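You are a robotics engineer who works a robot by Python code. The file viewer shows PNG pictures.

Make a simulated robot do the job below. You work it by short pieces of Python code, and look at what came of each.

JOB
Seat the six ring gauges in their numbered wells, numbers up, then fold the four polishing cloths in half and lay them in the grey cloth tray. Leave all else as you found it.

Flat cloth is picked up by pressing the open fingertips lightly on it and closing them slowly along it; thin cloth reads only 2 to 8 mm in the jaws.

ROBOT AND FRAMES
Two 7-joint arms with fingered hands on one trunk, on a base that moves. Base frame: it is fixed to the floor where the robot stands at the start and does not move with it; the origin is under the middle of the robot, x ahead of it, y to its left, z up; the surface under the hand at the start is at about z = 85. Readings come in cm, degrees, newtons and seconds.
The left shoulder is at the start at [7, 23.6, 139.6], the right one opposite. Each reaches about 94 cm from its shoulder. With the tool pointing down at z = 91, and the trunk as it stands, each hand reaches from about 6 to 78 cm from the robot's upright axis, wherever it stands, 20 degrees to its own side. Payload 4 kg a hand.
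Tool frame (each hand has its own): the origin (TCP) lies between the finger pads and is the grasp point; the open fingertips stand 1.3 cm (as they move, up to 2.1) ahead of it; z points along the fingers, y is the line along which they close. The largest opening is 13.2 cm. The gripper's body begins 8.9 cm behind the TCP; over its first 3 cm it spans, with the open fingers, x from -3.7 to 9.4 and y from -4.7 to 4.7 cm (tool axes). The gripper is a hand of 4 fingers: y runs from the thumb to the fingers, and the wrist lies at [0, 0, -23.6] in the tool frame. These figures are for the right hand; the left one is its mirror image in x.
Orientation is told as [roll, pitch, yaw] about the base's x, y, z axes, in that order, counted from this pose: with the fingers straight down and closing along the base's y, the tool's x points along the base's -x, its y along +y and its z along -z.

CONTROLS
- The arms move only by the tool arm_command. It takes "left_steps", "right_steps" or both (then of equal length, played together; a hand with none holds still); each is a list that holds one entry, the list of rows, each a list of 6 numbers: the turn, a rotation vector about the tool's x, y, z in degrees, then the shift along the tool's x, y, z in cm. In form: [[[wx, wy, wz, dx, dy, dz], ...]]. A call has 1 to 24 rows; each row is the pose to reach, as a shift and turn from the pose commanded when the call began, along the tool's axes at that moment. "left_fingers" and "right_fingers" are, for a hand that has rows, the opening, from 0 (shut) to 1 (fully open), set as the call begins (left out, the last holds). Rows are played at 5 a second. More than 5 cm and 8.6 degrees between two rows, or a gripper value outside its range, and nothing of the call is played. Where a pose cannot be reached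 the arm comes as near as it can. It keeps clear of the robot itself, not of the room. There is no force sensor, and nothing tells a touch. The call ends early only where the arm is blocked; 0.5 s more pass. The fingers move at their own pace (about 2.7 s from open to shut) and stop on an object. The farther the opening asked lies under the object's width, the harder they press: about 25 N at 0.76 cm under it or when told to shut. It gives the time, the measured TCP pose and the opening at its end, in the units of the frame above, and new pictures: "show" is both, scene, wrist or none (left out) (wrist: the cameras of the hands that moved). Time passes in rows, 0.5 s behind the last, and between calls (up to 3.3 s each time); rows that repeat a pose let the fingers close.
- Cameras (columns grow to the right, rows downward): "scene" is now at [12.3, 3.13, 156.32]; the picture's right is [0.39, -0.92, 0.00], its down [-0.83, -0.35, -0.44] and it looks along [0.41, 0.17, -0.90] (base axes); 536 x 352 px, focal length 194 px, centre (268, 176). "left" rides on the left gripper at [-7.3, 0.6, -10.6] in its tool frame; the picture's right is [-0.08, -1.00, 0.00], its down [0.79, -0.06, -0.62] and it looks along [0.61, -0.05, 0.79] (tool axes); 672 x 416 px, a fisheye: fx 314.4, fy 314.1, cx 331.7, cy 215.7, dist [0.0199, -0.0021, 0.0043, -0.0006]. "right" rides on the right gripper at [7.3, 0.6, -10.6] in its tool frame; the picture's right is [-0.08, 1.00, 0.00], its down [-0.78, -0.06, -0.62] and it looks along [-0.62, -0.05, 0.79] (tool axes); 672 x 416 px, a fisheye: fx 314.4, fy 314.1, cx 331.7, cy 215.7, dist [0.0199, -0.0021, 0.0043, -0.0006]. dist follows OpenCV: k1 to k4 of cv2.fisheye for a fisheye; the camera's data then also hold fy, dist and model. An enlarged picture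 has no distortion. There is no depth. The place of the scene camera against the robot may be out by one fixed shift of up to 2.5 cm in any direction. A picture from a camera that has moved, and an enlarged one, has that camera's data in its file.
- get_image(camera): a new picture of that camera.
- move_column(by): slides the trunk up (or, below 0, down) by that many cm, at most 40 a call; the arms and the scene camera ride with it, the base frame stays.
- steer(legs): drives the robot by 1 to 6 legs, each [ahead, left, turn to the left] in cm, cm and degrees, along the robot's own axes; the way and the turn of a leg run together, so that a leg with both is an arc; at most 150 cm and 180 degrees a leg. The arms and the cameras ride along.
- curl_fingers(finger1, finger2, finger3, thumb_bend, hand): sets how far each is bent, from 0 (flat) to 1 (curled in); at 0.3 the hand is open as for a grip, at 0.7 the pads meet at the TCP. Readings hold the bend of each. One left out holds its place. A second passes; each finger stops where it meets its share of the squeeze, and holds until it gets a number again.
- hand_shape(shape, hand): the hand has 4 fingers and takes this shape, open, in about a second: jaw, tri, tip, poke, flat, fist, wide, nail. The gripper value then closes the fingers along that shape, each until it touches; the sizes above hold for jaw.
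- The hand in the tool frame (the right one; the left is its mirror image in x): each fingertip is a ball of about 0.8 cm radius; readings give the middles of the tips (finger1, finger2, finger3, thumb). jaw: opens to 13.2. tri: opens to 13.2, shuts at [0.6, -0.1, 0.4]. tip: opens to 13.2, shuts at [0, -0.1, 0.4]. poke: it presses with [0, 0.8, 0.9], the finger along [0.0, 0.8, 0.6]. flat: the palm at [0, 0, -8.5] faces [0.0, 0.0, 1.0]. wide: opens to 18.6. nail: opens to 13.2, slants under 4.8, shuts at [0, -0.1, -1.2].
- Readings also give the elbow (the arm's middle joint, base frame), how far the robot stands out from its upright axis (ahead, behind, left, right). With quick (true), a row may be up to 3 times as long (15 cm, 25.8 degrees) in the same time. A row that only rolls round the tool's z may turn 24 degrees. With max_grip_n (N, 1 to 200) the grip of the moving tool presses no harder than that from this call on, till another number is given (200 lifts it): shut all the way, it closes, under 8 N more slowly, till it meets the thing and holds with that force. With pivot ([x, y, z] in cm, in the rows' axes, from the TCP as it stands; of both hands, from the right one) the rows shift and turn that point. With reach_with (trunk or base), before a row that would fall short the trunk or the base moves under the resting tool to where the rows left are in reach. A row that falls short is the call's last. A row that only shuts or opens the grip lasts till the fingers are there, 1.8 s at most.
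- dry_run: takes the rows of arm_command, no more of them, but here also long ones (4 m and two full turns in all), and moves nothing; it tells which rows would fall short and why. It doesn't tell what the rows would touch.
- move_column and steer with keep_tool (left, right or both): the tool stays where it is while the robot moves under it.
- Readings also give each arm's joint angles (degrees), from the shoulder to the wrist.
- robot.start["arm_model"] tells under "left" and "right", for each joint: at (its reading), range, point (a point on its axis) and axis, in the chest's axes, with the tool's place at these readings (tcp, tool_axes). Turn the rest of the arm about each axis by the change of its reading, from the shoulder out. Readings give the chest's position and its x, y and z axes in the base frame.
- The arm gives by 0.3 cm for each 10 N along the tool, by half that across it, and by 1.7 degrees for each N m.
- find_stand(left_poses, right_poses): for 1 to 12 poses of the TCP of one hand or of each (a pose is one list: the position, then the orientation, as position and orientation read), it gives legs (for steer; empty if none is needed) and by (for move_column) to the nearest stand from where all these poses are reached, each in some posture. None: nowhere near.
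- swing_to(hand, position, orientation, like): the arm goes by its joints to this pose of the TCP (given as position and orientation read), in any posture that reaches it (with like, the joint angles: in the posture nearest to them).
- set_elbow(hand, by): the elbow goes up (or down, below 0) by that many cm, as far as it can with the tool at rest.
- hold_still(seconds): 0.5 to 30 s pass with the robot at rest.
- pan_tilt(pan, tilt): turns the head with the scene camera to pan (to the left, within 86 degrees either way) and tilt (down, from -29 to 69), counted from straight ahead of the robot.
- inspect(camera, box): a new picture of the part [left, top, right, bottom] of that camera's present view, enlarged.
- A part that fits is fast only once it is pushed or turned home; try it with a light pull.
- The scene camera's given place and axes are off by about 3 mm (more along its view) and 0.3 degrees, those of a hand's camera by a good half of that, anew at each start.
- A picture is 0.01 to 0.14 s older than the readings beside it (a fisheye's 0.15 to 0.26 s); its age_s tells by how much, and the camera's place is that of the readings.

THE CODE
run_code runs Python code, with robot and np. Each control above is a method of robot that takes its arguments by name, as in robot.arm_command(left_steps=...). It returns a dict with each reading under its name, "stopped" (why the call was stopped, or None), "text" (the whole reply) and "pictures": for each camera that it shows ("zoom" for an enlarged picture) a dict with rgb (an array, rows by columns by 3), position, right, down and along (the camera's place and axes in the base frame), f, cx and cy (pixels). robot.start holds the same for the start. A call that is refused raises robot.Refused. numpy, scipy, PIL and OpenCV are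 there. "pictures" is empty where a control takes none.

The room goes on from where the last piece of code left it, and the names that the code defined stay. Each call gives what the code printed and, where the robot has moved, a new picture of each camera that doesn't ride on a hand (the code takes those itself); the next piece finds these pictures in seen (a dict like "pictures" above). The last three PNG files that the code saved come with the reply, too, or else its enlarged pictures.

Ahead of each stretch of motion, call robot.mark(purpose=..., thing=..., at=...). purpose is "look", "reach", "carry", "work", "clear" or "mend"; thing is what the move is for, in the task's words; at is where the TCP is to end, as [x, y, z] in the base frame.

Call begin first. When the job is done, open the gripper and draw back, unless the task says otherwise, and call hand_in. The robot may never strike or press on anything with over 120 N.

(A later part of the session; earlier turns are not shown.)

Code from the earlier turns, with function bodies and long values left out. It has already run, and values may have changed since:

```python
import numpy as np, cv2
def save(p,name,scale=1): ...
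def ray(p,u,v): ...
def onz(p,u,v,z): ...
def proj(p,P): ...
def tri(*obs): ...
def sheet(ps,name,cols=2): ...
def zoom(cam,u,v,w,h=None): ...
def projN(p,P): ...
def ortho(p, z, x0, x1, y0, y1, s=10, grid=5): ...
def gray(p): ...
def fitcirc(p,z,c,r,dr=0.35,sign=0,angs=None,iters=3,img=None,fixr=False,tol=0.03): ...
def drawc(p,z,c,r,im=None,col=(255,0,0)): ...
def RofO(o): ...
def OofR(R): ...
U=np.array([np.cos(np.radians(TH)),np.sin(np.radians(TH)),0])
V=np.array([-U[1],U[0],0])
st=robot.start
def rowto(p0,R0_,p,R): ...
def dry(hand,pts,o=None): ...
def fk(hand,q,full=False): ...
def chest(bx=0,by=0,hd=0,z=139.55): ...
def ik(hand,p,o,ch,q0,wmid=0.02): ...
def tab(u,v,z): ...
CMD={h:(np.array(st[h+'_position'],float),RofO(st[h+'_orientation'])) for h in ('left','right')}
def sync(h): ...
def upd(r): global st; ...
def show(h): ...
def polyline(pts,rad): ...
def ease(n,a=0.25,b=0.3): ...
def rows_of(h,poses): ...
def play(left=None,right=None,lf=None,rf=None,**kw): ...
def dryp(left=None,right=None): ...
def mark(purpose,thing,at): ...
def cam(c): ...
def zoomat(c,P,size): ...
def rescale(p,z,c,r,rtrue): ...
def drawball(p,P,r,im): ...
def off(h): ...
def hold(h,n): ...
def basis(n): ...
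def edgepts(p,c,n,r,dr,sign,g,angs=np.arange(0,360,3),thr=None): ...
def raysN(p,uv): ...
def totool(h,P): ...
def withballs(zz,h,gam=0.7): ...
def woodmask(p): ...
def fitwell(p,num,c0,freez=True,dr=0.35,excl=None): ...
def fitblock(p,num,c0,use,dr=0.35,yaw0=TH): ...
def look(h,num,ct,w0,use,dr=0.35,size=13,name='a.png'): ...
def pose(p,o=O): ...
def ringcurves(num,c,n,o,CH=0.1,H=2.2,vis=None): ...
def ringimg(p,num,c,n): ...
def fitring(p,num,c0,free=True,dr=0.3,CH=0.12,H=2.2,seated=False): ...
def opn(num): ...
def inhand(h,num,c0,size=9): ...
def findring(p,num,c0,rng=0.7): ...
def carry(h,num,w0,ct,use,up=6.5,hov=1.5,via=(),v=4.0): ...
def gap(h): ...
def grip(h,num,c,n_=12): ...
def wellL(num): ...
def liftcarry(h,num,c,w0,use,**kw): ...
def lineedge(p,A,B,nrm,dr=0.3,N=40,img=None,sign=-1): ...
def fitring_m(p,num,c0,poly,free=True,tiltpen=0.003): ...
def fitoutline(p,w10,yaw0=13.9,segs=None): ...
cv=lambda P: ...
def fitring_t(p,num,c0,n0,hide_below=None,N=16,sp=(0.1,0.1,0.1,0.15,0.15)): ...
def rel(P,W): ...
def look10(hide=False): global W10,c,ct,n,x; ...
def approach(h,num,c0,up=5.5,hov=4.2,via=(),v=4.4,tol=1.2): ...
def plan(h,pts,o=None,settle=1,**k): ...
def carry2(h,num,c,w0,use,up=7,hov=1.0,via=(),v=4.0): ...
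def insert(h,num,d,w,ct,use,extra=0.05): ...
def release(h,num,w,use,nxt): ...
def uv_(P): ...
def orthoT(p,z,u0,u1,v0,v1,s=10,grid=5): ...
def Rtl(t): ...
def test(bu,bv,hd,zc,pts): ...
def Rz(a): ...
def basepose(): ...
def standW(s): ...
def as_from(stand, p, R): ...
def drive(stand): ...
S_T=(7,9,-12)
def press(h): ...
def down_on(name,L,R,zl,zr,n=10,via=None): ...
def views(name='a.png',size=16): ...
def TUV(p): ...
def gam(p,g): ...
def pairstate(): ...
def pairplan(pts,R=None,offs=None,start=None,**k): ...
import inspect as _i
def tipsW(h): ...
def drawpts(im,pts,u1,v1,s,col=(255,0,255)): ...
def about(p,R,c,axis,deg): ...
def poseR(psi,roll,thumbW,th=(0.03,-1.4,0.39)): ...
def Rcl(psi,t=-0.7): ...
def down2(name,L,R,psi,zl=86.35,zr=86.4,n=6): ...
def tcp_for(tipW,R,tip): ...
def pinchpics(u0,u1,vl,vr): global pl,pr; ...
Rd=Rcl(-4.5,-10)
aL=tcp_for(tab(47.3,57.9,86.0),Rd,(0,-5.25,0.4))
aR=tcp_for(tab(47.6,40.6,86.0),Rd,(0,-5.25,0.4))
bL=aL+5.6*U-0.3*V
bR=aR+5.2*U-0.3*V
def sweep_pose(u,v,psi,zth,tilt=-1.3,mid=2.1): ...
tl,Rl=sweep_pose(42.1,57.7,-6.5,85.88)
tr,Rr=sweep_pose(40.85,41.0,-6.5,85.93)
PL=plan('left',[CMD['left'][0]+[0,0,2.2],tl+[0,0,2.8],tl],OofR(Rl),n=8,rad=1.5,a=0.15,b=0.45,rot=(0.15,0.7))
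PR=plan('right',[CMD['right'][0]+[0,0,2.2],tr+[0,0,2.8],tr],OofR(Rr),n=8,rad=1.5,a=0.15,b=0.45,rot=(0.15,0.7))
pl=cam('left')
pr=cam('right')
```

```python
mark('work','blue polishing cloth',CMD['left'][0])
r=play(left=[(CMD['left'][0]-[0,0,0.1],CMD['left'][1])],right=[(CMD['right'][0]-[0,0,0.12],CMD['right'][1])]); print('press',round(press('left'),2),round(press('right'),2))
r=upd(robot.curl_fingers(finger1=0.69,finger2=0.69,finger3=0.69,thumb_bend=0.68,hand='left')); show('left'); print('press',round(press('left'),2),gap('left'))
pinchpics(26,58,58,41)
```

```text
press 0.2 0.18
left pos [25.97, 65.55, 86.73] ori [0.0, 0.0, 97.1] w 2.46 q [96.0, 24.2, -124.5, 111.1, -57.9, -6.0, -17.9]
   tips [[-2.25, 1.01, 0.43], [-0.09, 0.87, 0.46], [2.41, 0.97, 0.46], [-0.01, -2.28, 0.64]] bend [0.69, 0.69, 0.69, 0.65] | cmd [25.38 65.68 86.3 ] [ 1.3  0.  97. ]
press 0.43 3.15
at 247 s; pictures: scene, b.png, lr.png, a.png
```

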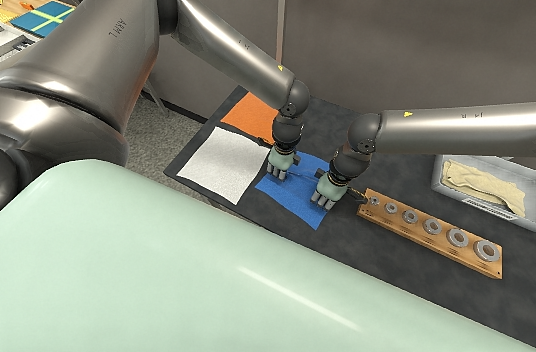

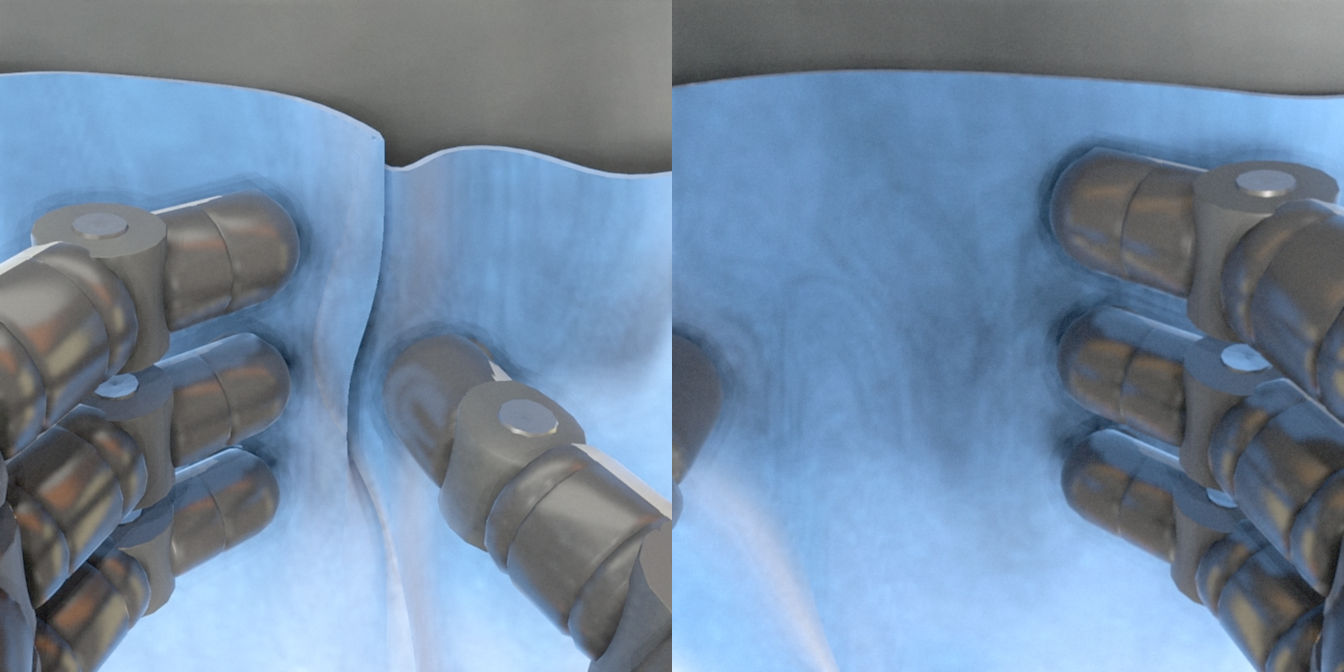

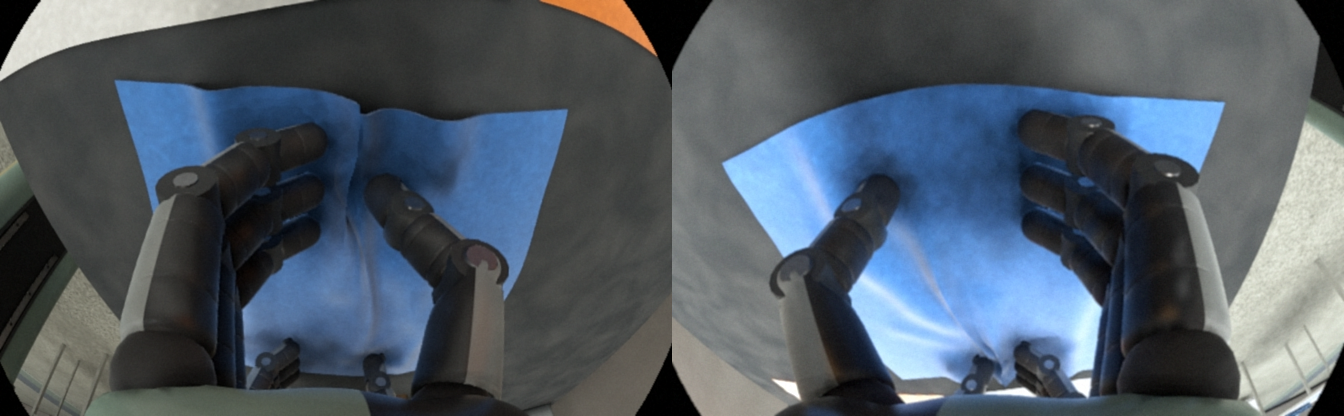

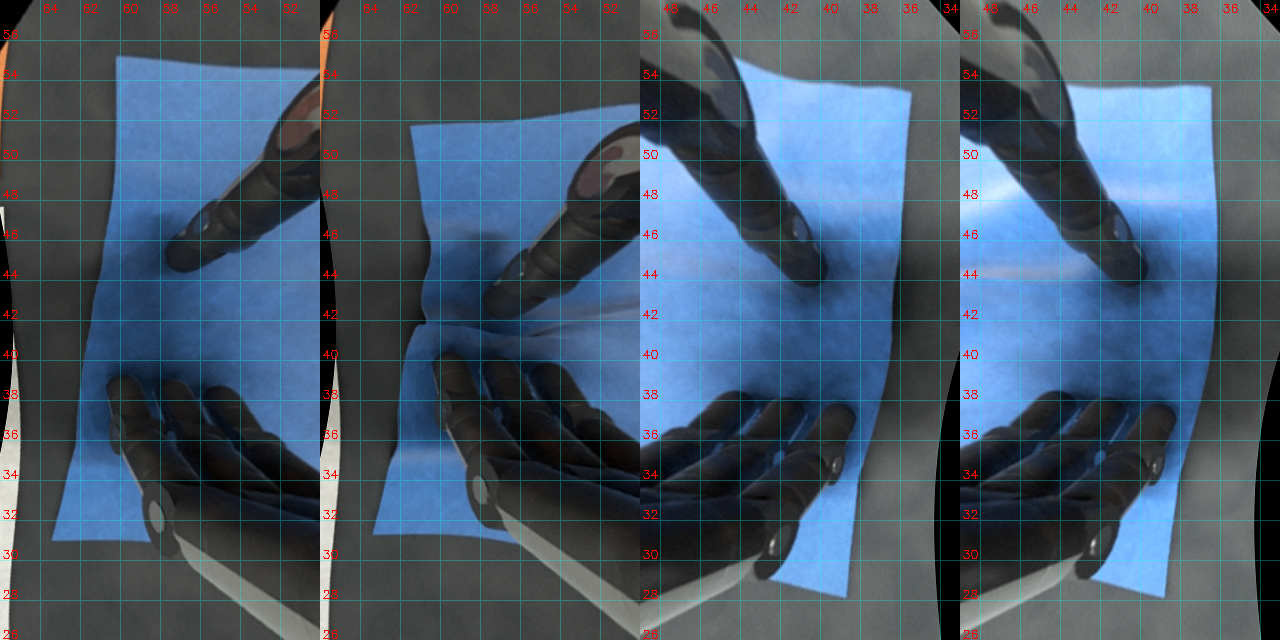

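```python
z1=zoomat('right',tab(41.5,56,86),12); z2=zoomat('left',tab(41,59,86),7); z3=zoomat('scene',tab(41,53,86),16)
sheet([gam(z1,0.8),gam(z2,0.6)],'a.png'); save(z3,'z.png',1.5); show('left')
```

```text
left pos [25.97, 65.55, 86.73] ori [0.0, 0.0, 97.1] w 2.46 q [96.0, 24.2, -124.5, 111.1, -57.9, -6.0, -17.9]
   tips [[-2.25, 1.01, 0.43], [-0.09, 0.87, 0.46], [2.41, 0.97, 0.46], [-0.01, -2.28, 0.64]] bend [0.69, 0.69, 0.69, 0.65] | cmd [25.38 65.68 86.3 ] [ 1.3  0.  97. ]
at 247 s; pictures: a.png, z.png
```

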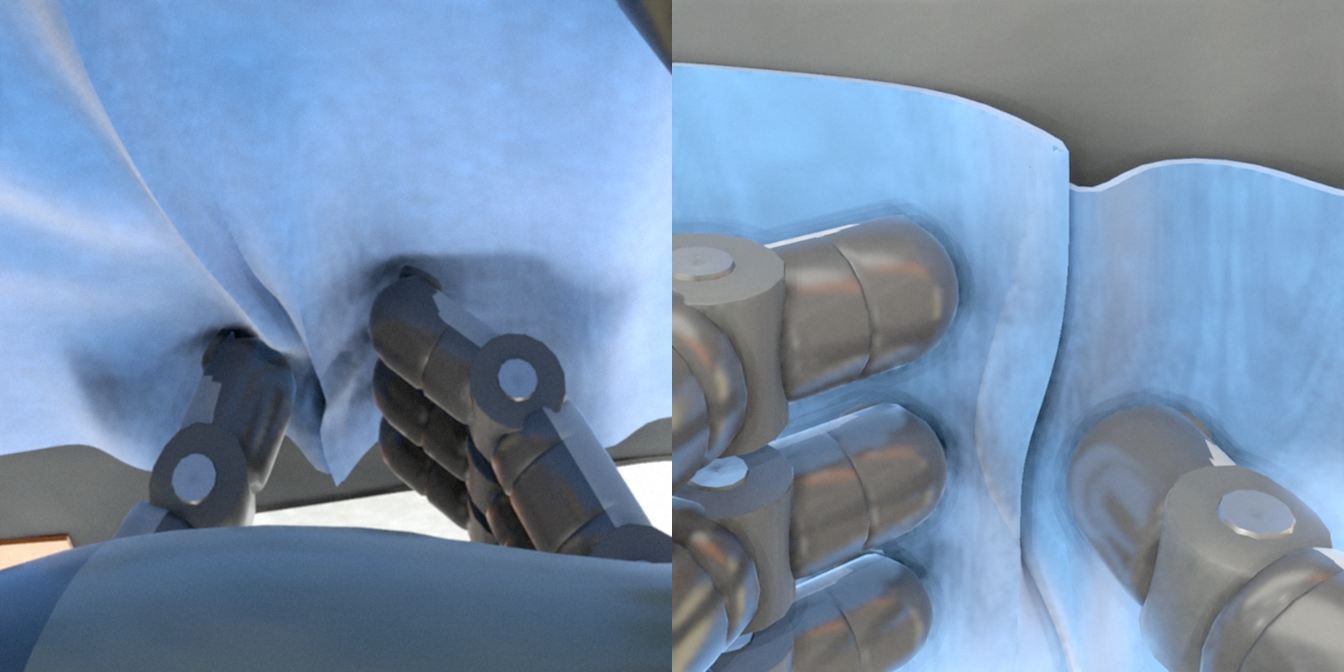

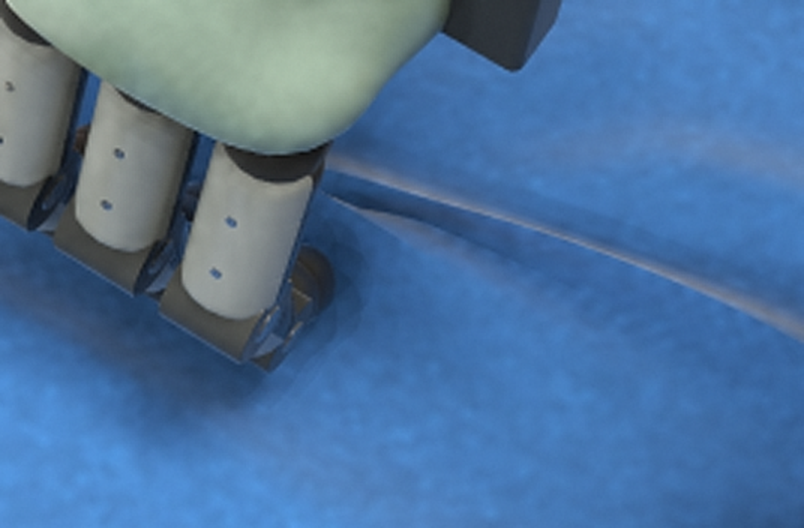

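```python
r=upd(robot.curl_fingers(finger1=0.69,finger2=0.69,finger3=0.69,thumb_bend=0.68,hand='right')); show('left'); show('right'); print('press',round(press('left'),2),round(press('right'),2),gap('left'),gap('right'))
pinchpics(26,58,58,41)
z1=zoomat('right',tab(41.5,56,86),12); z2=zoomat('left',tab(39.5,42,86),12); sheet([gam(z1,0.8),gam(z2,0.8)],'lr.png')
```

```text
left pos [25.98, 65.57, 86.71] ori [0.2, 0.0, 97.1] w 2.27 q [96.0, 24.2, -124.5, 111.1, -58.0, -5.8, -17.8]
   tips [[-2.25, 1.01, 0.43], [-0.09, 0.87, 0.46], [2.41, 0.97, 0.46], [-0.04, -1.95, 0.55]] bend [0.69, 0.69, 0.69, 0.66] | cmd [25.38 65.68 86.3 ] [ 1.3  0.  97. ]
right pos [28.64, 49.26, 86.73] ori [0.3, -0.3, 96.8] w 2.38 q [92.1, 14.3, -118.7, 109.6, -62.3, -7.2, 14.7]
   tips [[2.3, 0.94, 0.57], [0.0, 1.0, 0.51], [-2.3, 0.96, 0.52], [0.02, -2.16, 0.6]] bend [0.69, 0.69, 0.69, 0.65] | cmd [28.07 49.15 86.33] [ 1.3  0.  97. ]
press 0.41 0.4 2.82 3.16
at 249 s; pictures: scene, b.png, a.png, lr.png
```

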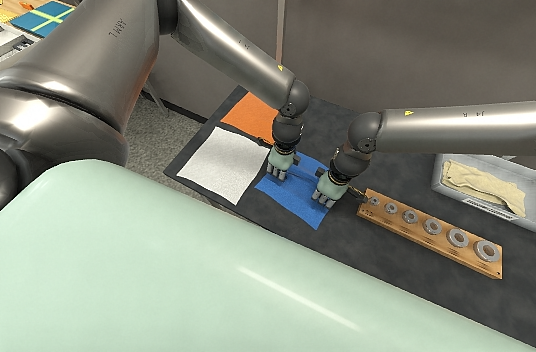

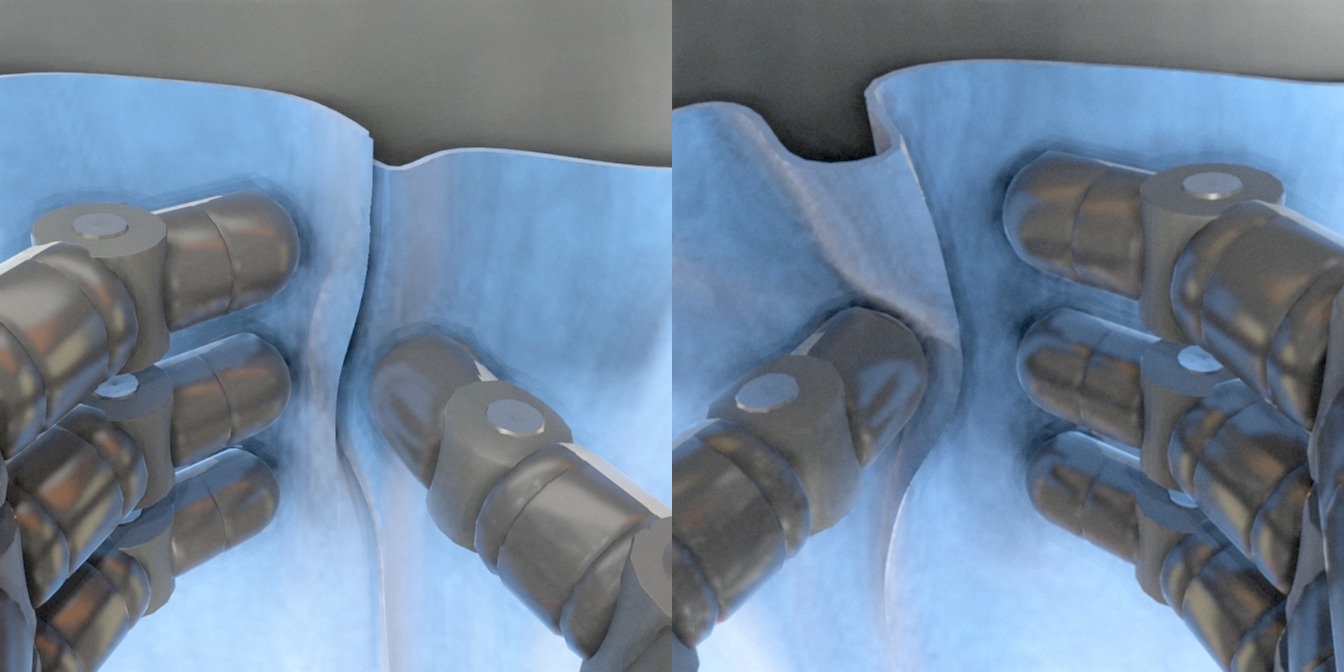

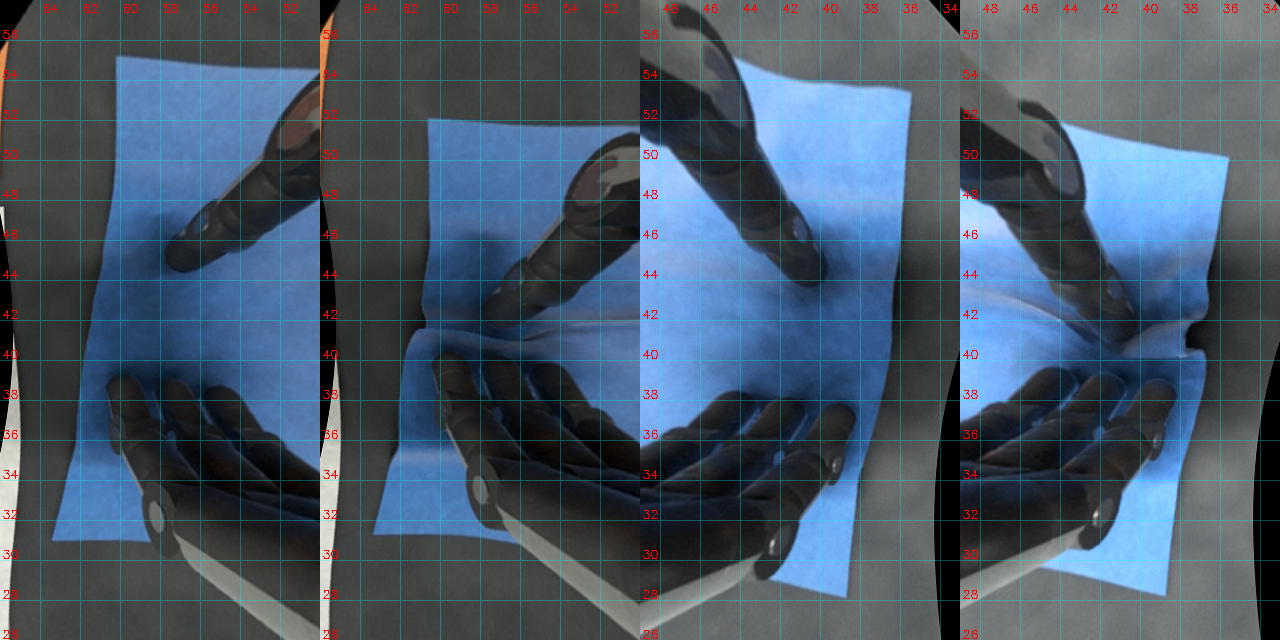

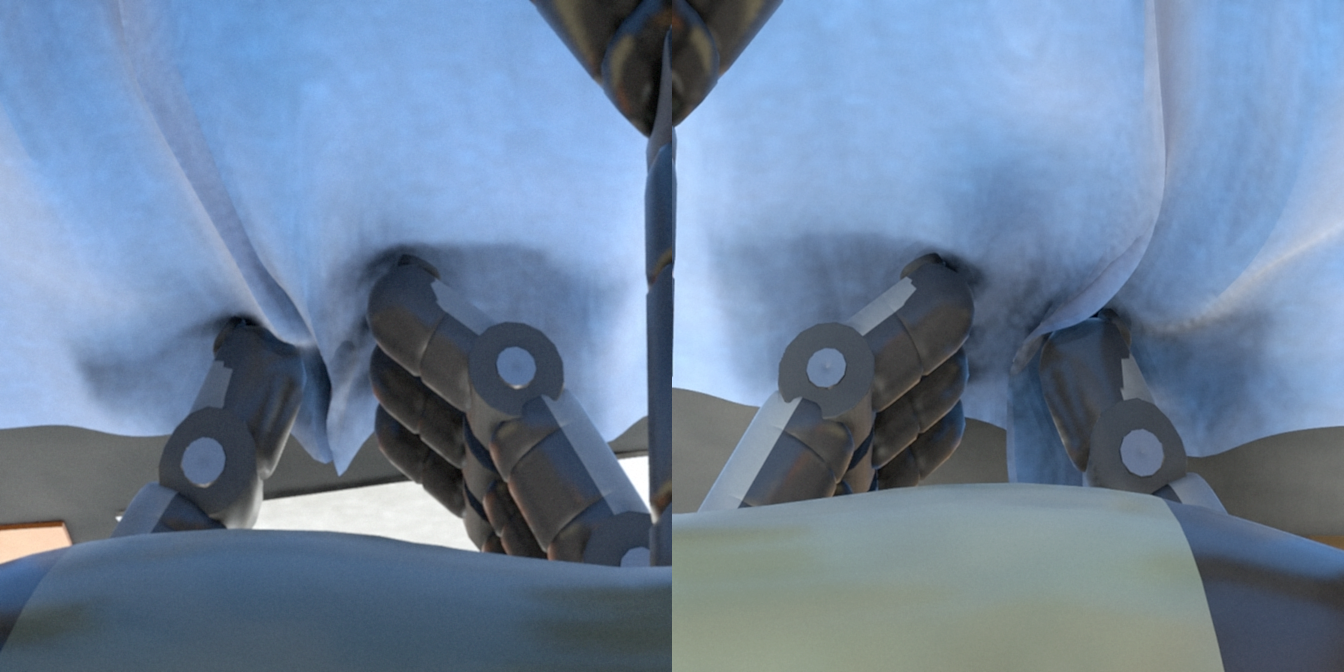

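```python
for h in ('left','right'):
    r=upd(robot.curl_fingers(finger1=0.70,finger2=0.708,finger3=0.70,thumb_bend=0.708,hand=h))
show('left'); show('right')
r=play(left=plan('left',[CMD['left'][0]+[0,0,0.45]],n=3),right=plan('right',[CMD['right'][0]+[0,0,0.45]],n=3))
show('left'); show('right'); print('press',round(press('left'),2),round(press('right'),2),gap('left'),gap('right'))
pinchpics(26,58,58,41)
z1=zoomat('right',tab(40,57,86.5),12); z2=zoomat('left',tab(38.5,42,86.5),12); sheet([gam(z1,0.8),gam(z2,0.8)],'lr.png')
```

```text
left pos [25.94, 65.57, 86.69] ori [0.4, 0.0, 97.1] w 1.81 q [96.0, 24.1, -124.5, 111.0, -58.0, -5.7, -17.9]
   tips [[-2.28, 0.83, 0.51], [-0.05, 0.81, 0.55], [2.31, 0.77, 0.42], [0.06, -1.61, 0.5]] bend [0.7, 0.7, 0.7, 0.68] | cmd [25.38 65.68 86.3 ] [ 1.3  0.  97. ]
right pos [28.54, 49.25, 86.68] ori [0.6, -0.3, 96.9] w 1.78 q [92.0, 14.3, -118.7, 109.4, -62.2, -6.9, 14.5]
   tips [[2.29, 0.75, 0.54], [-0.1, 0.86, 0.48], [-2.33, 0.82, 0.5], [0.03, -1.48, 0.54]] bend [0.7, 0.7, 0.7, 0.68] | cmd [28.07 49.15 86.33] [ 1.3  0.  97. ]
left pos [25.43, 65.57, 86.71] ori [1.3, -0.1, 97.0] w 1.46 q [96.0, 24.1, -124.4, 111.1, -58.5, -4.8, -17.7]
   tips [[-2.28, 0.83, 0.51], [-0.05, 0.81, 0.55], [2.31, 0.77, 0.42], [0.07, -1.07, 0.42]] bend [0.7, 0.7, 0.7, 0.69] | cmd [25.38 65.68 86.75] [ 1.3  0.  97. ]
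right pos [28.13, 49.13, 86.75] ori [1.4, -0.1, 97.0] w 1.49 q [91.9, 14.5, -118.5, 109.7, -62.3, -6.2, 14.4]
   tips [[2.29, 0.75, 0.54], [-0.1, 0.86, 0.48], [-2.33, 0.82, 0.5], [0.0, -1.11, 0.45]] bend [0.7, 0.7, 0.7, 0.7] | cmd [28.07 49.15 86.78] [ 1.3  0.  97. ]
press -0.04 -0.03 1.8800000000000001 1.9700000000000002
at 252 s; pictures: scene, b.png, a.png, lr.png
```

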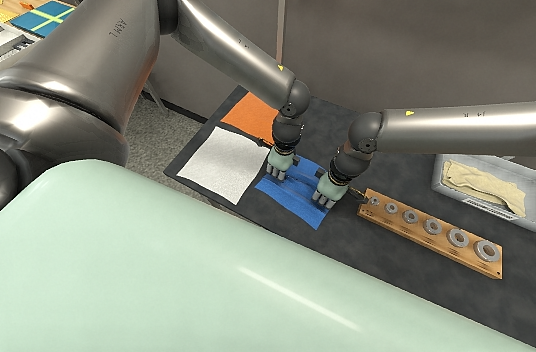

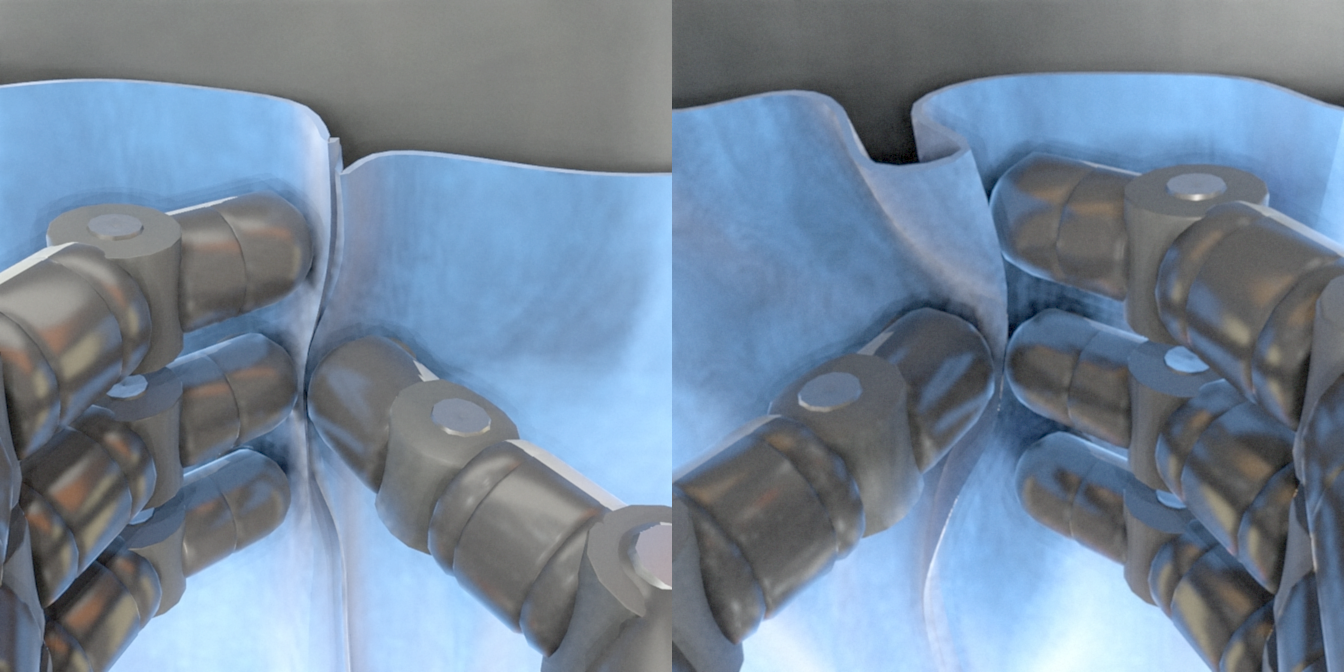

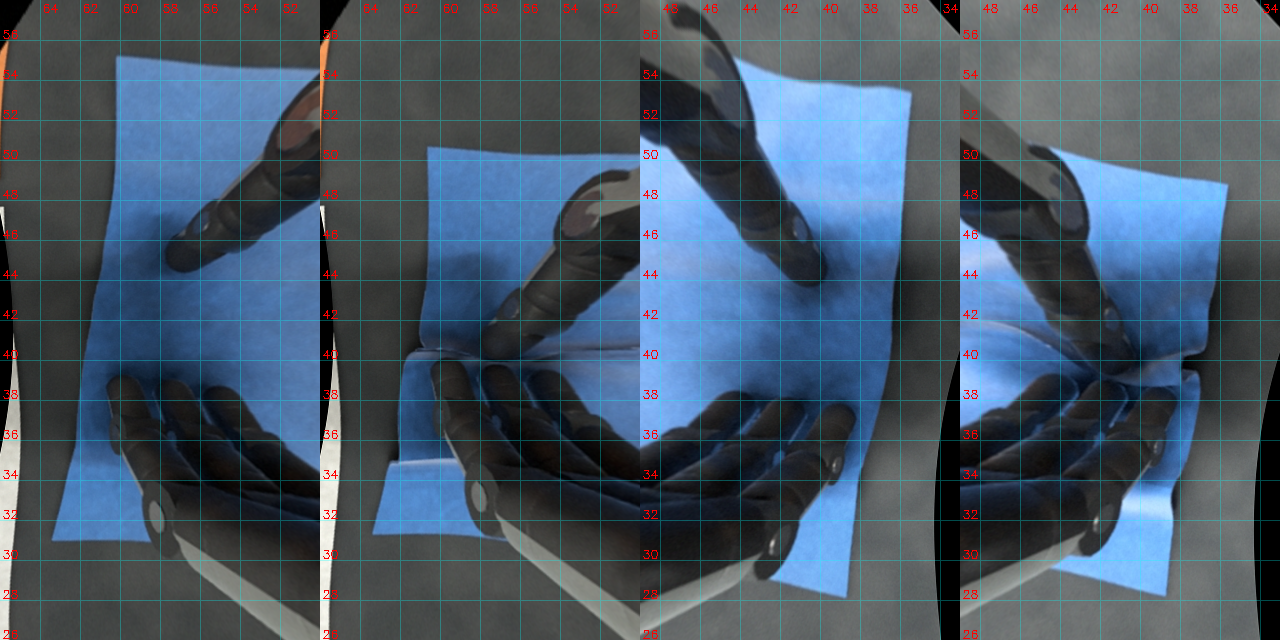

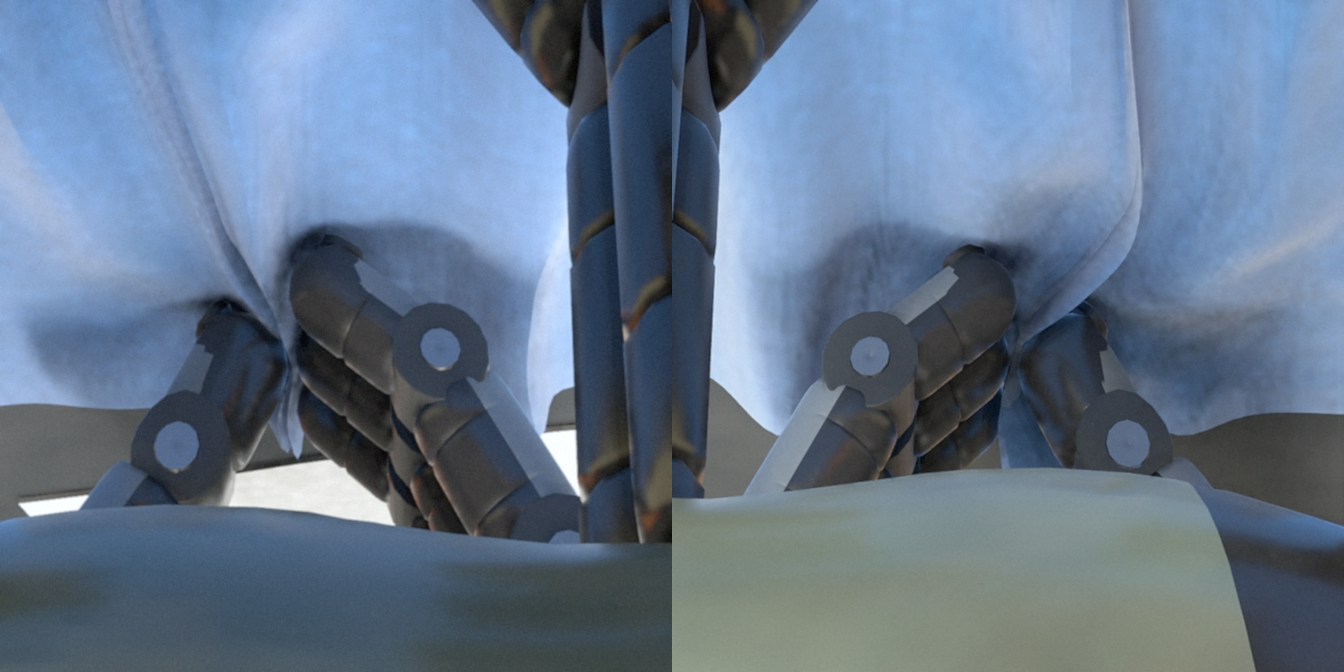

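```python
for h in ('left','right'):
    r=upd(robot.curl_fingers(finger1=0.712,finger2=0.722,finger3=0.712,thumb_bend=0.722,hand=h))
show('left'); show('right')
pm,Rm,offs=pairstate()
mark('work','blue polishing cloth',CMD['left'][0]+[0,0,5])
PL,PR,end=pairplan([pm+[0,0,5]],n=6,a=0.6,b=0.15)
r=play(left=PL,right=PR); show('left'); show('right'); print(gap('left'),gap('right'))
pinchpics(26,58,58,41)
z=zoomat('scene',tab(39,49.5,89),34); save(z,'a.png',1.5)
```

```text
left pos [25.45, 65.57, 86.68] ori [1.3, -0.1, 97.0] w 1.32 q [95.9, 24.0, -124.5, 111.0, -58.5, -4.8, -17.8]
   tips [[-2.32, 0.59, 0.37], [-0.05, 0.81, 0.55], [2.3, 0.62, 0.45], [0.01, -1.0, 0.26]] bend [0.71, 0.7, 0.71, 0.69] | cmd [25.38 65.68 86.75] [ 1.3  0.  97. ]
right pos [28.16, 49.12, 86.76] ori [1.4, -0.2, 96.9] w 1.32 q [91.9, 14.5, -118.5, 109.7, -62.3, -6.2, 14.4]
   tips [[2.31, 0.64, 0.49], [0.01, 0.8, 0.36], [-2.33, 0.61, 0.35], [-0.03, -1.05, 0.29]] bend [0.71, 0.7, 0.71, 0.69] | cmd [28.07 49.15 86.78] [ 1.3  0.  97. ]
left pos [25.44, 65.61, 91.68] ori [1.3, -0.1, 97.0] w 1.32 q [101.3, 26.1, -121.2, 115.6, -62.6, -0.6, -15.2]
   tips [[-2.32, 0.59, 0.37], [-0.05, 0.81, 0.55], [2.3, 0.62, 0.45], [0.01, -1.0, 0.26]] bend [0.71, 0.7, 0.71, 0.69] | cmd [25.38 65.68 91.75] [ 1.3  0.  97. ]
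right pos [28.2, 49.07, 91.76] ori [1.4, -0.2, 96.9] w 1.32 q [96.9, 16.4, -114.4, 114.2, -66.2, -1.8, 17.3]
   tips [[2.31, 0.64, 0.49], [0.01, 0.8, 0.36], [-2.33, 0.61, 0.35], [-0.03, -1.05, 0.29]] bend [0.71, 0.7, 0.71, 0.69] | cmd [28.07 49.15 91.78] [ 1.3  0.  97. ]
1.81 1.85
at 255 s; pictures: scene, b.png, lr.png, a.png
```

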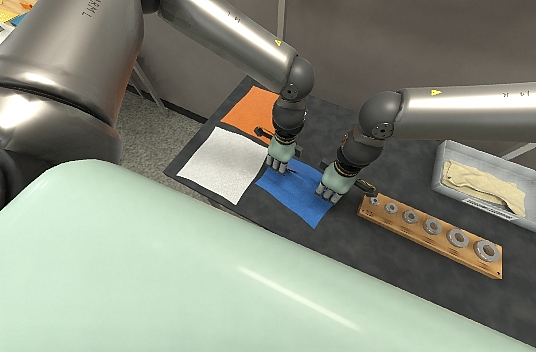

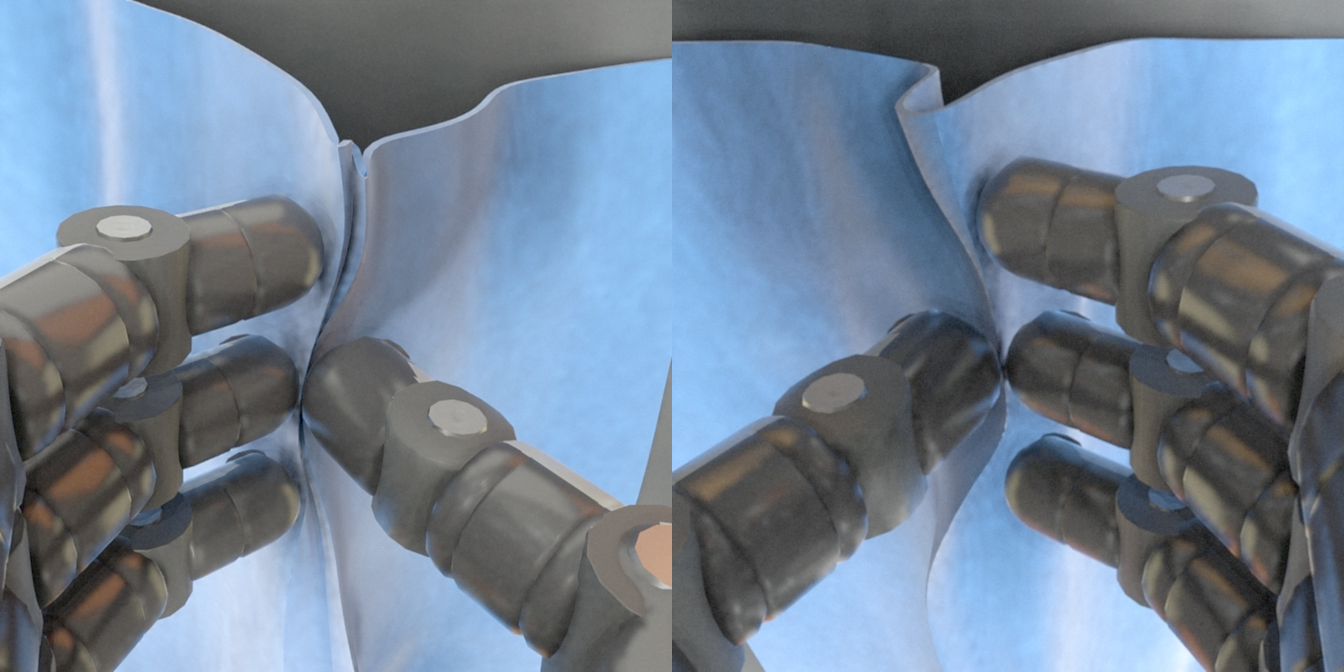

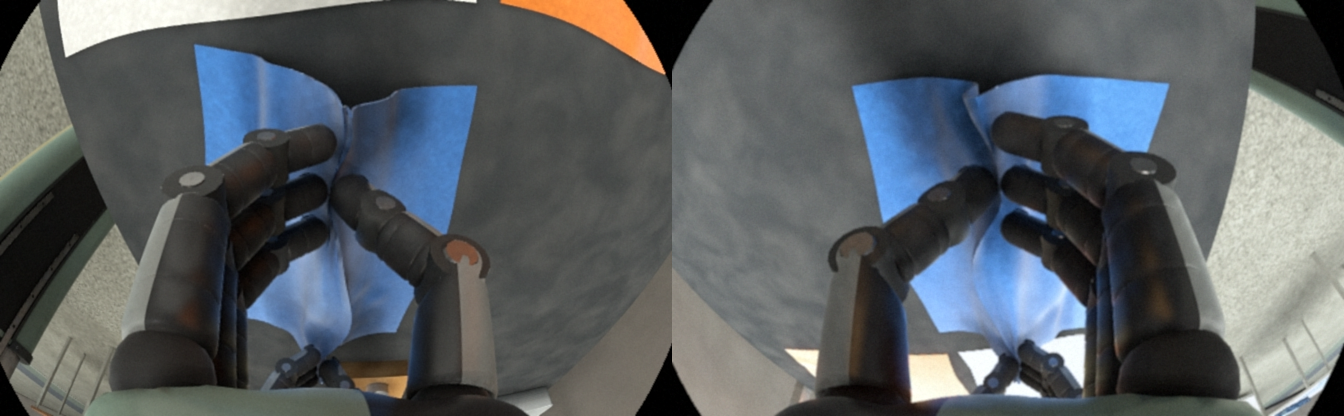

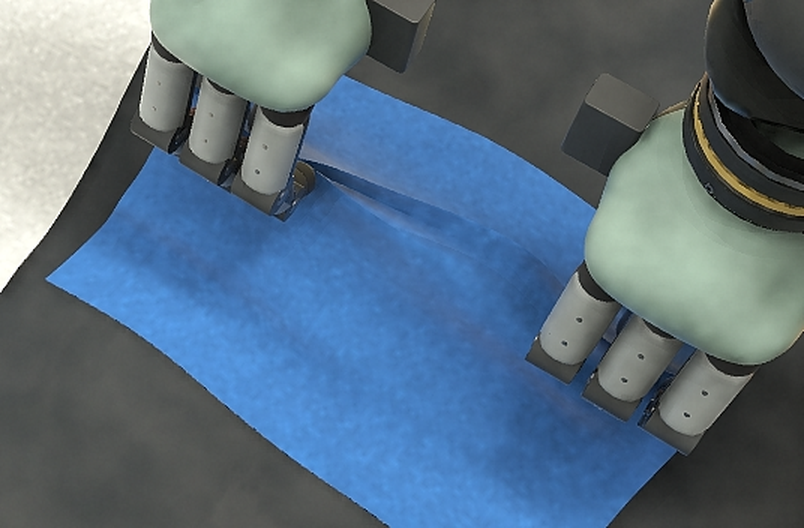

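```python
TVm=-6.5
pp,Rp=as_from(S_T,tab(77.0,TVm,104),Rtl(15))
pm,Rm,offs=pairstate()
print(uv_(pp),uv_(pm))
PL,PR,end=pairplan([pm+[0,0,9.5],pp],Rp,rad=7,v=3.2,rot=(0.25,1))
print(len(PL)); dryp(PL,PR)
```

```text
[ 70.   47.9 104. ] [39.4 49.6 91.8]
17
17 rows: every row is in reach
left fingertips at the last pose, as now bent (base frame): [[50.9, 71.6, 103.3], [51.9, 69.5, 103.2], [53.2, 67.6, 103.3], [53.3, 70.4, 103.8]]
right fingertips at the last pose, as now bent (base frame): [[62.3, 53.6, 103.6], [61.0, 55.5, 103.6], [59.9, 57.5, 103.6], [62.4, 56.3, 104.1]]
at 255 s; pictures: scene
```

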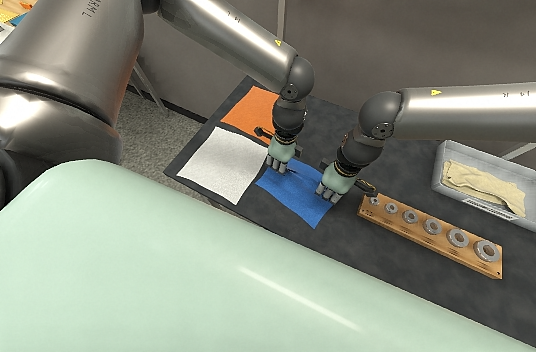

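```python
mark('carry','blue polishing cloth',tab(66,TVm+8.4,89))
r=play(left=PL,right=PR); show('left'); show('right'); print(gap('left'),gap('right'))
pl=cam('left'); pr=cam('right'); sheet([pl,pr],'lr.png')
z=zoomat('scene',pp-[0,0,6],36); save(z,'a.png',1.5)
```

```text
left pos [52.51, 69.86, 103.83] ori [-15.0, 0.1, 120.5] w 1.3 q [107.2, 6.1, -119.4, 65.5, -66.6, 12.3, -17.0]
   tips [[-2.32, 0.59, 0.37], [-0.05, 0.81, 0.55], [2.3, 0.62, 0.45], [0.01, -1.0, 0.26]] bend [0.71, 0.7, 0.71, 0.69] | cmd [ 52.38  69.97 103.89] [-15.    0.  120.7]
right pos [61.57, 55.85, 104.19] ori [-15.0, -0.1, 120.5] w 1.32 q [107.5, 5.5, -126.6, 57.0, -56.7, 22.8, -44.1]
   tips [[2.31, 0.64, 0.49], [0.01, 0.8, 0.36], [-2.33, 0.61, 0.35], [-0.03, -1.05, 0.29]] bend [0.71, 0.7, 0.71, 0.69] | cmd [ 61.45  55.89 104.11] [-15.    0.  120.7]
1.81 1.85
at 261 s; pictures: scene, lr.png, a.png
```

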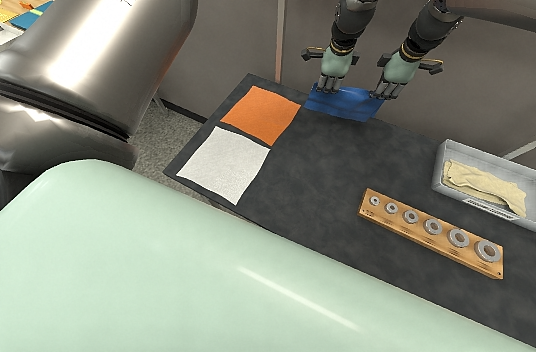

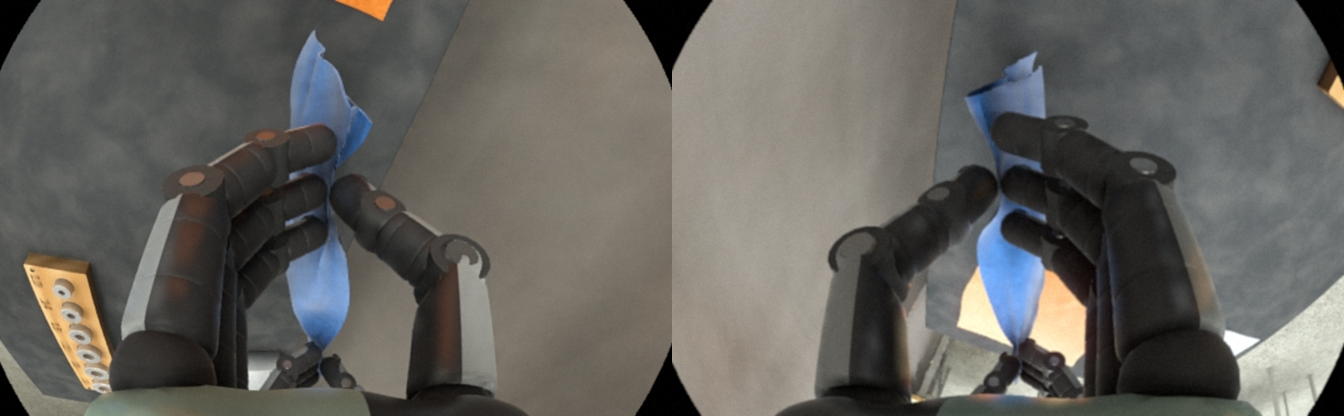

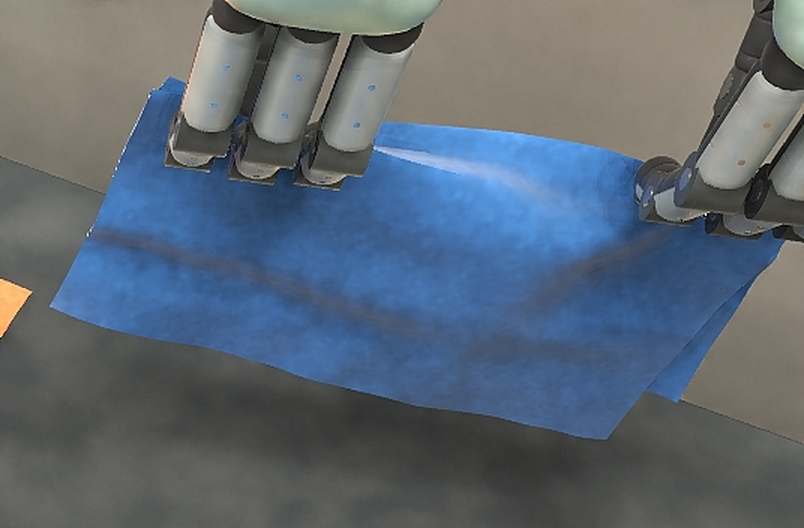

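```python
r=drive(S_T); show('left'); show('right'); print(gap('left'),gap('right')); pm,Rm,offs=pairstate(); print(uv_(pm),uv_(CMD['left'][0]),uv_(CMD['right'][0]))
pl=cam('left'); pr=cam('right'); sheet([pl,pr],'lr.png')
z=zoomat('scene',tab(72,-6.5,94),40); save(z,'z.png',1.5)
sheet([orthoT(pl,85.7,56,86,-10,14,s=22,grid=2),orthoT(pr,85.7,56,86,-27,-3,s=22,grid=2)],'a.png',2)
```

```text
leg [ 10.4 -32.6 -17.2] stopped None at [6.4 9.2] -12.4 wanted (7, 9, -12)
left pos [73.99, 19.5, 103.83] ori [-15.0, 0.0, 103.1] w 1.3 q [107.2, 6.2, -119.4, 65.7, -66.7, 12.2, -16.9]
   tips [[-2.32, 0.59, 0.37], [-0.05, 0.81, 0.55], [2.3, 0.62, 0.45], [0.01, -1.0, 0.26]] bend [0.71, 0.7, 0.71, 0.69] | cmd [ 73.99  19.5  103.83] [-15.    0.  103.1]
right pos [78.49, 3.36, 104.14] ori [-15.0, -0.1, 103.0] w 1.32 q [107.5, 5.6, -126.6, 57.0, -56.6, 22.8, -44.1]
   tips [[2.31, 0.64, 0.49], [0.01, 0.8, 0.36], [-2.33, 0.61, 0.35], [-0.03, -1.05, 0.29]] bend [0.71, 0.7, 0.71, 0.69] | cmd [ 78.49   3.36 104.14] [-1.50e+01 -1.00e-01  1.03e+02]
1.81 1.85
[ 76.8  -6.7 104. ] [ 76.5   1.7 103.8] [ 77.1 -15.1 104.1]
at 266 s; pictures: scene, lr.png, z.png, a.png
```

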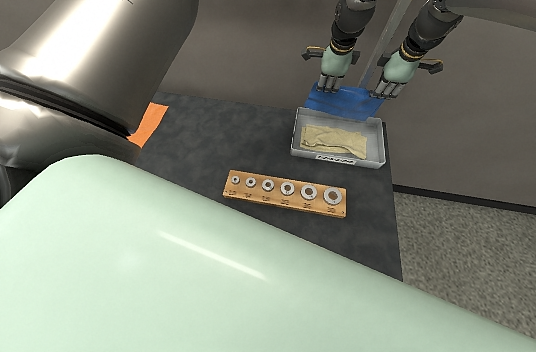

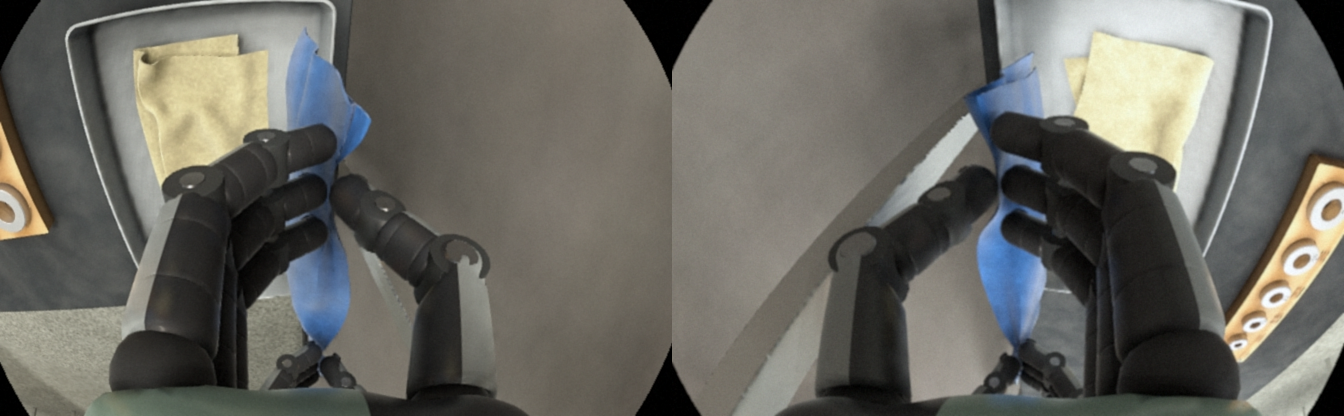

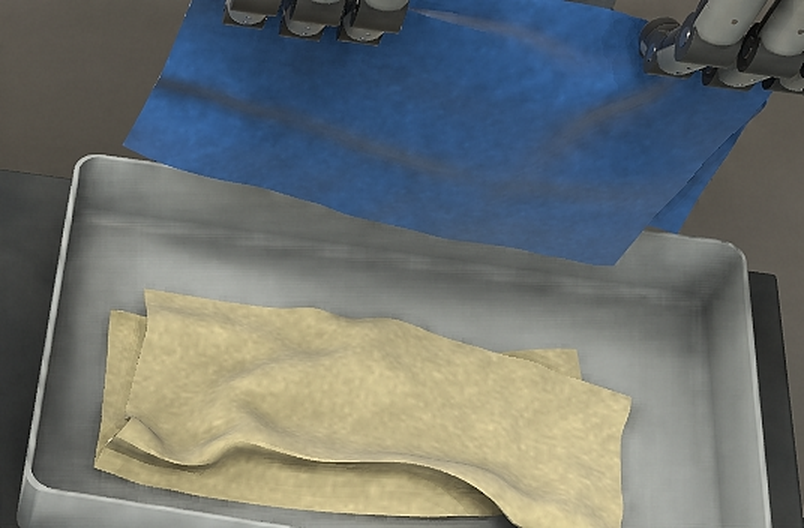

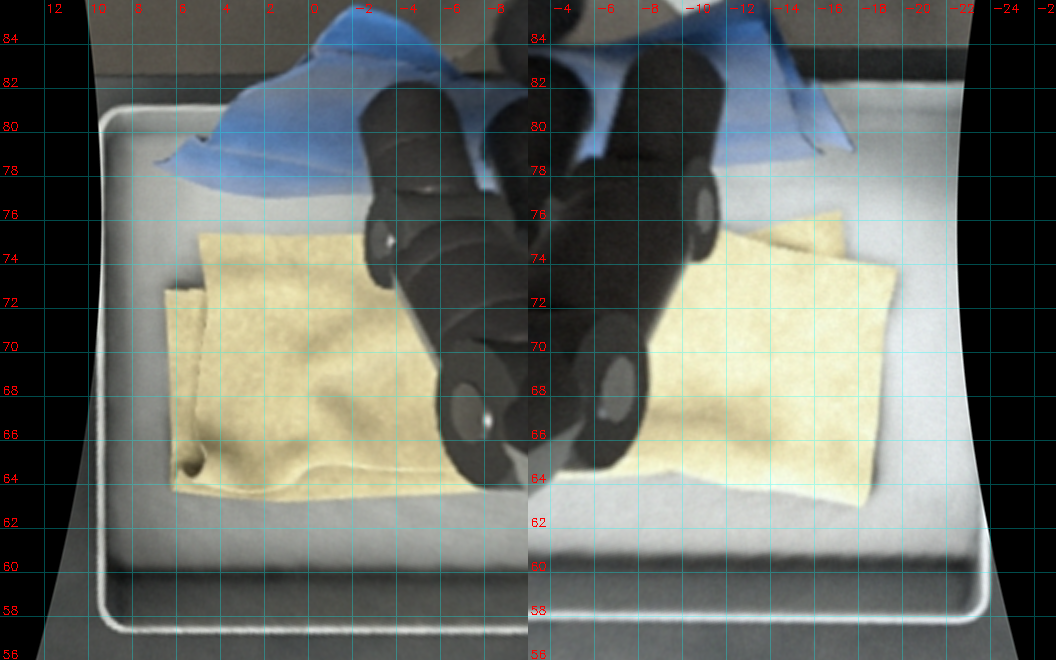

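```python
pL_,RL_=np.array(st['left_position']),RofO(st['left_orientation'])
for nm,px,xx in (('DIP',(265,137),-3.2),('PIP',(192,180),-3.35),('thIP',(385,203),-1.0),('thMP',(459,251),-1.2)):
    d=RL_.T@ray(pl,*px) if len(_i.signature(ray).parameters)==3 else RL_.T@ray(pl,px)
    c_=RL_.T@(pl['position']-pL_); t=(xx-c_[0])/d[0]; q=c_+t*d
    out=[nm,np.round(q,1)]
    for tl_ in (0,10,15,20):
        w=Rtl(tl_)@q; out.append((tl_,round(w@U,1),round(w[2],1)))
    print(out)
```

```text
['DIP', array([-3.2,  2.4, -1.3]), (0, np.float64(-2.4), np.float64(1.3)), (10, np.float64(-2.6), np.float64(0.9)), (15, np.float64(-2.7), np.float64(0.6)), (20, np.float64(-2.7), np.float64(0.4))]
['PIP', array([-3.4,  3.7, -4.3]), (0, np.float64(-3.7), np.float64(4.3)), (10, np.float64(-4.4), np.float64(3.6)), (15, np.float64(-4.7), np.float64(3.2)), (20, np.float64(-5.0), np.float64(2.8))]
['thIP', array([-1. , -1.9, -1.5]), (0, np.float64(1.9), np.float64(1.5)), (10, np.float64(1.6), np.float64(1.8)), (15, np.float64(1.4), np.float64(1.9)), (20, np.float64(1.2), np.float64(2.0))]
['thMP', array([-1.2, -3.9, -4. ]), (0, np.float64(3.9), np.float64(4.0)), (10, np.float64(3.1), np.float64(4.6)), (15, np.float64(2.7), np.float64(4.9)), (20, np.float64(2.3), np.float64(5.1))]
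at 266 s; pictures: none, as the robot has not moved
```

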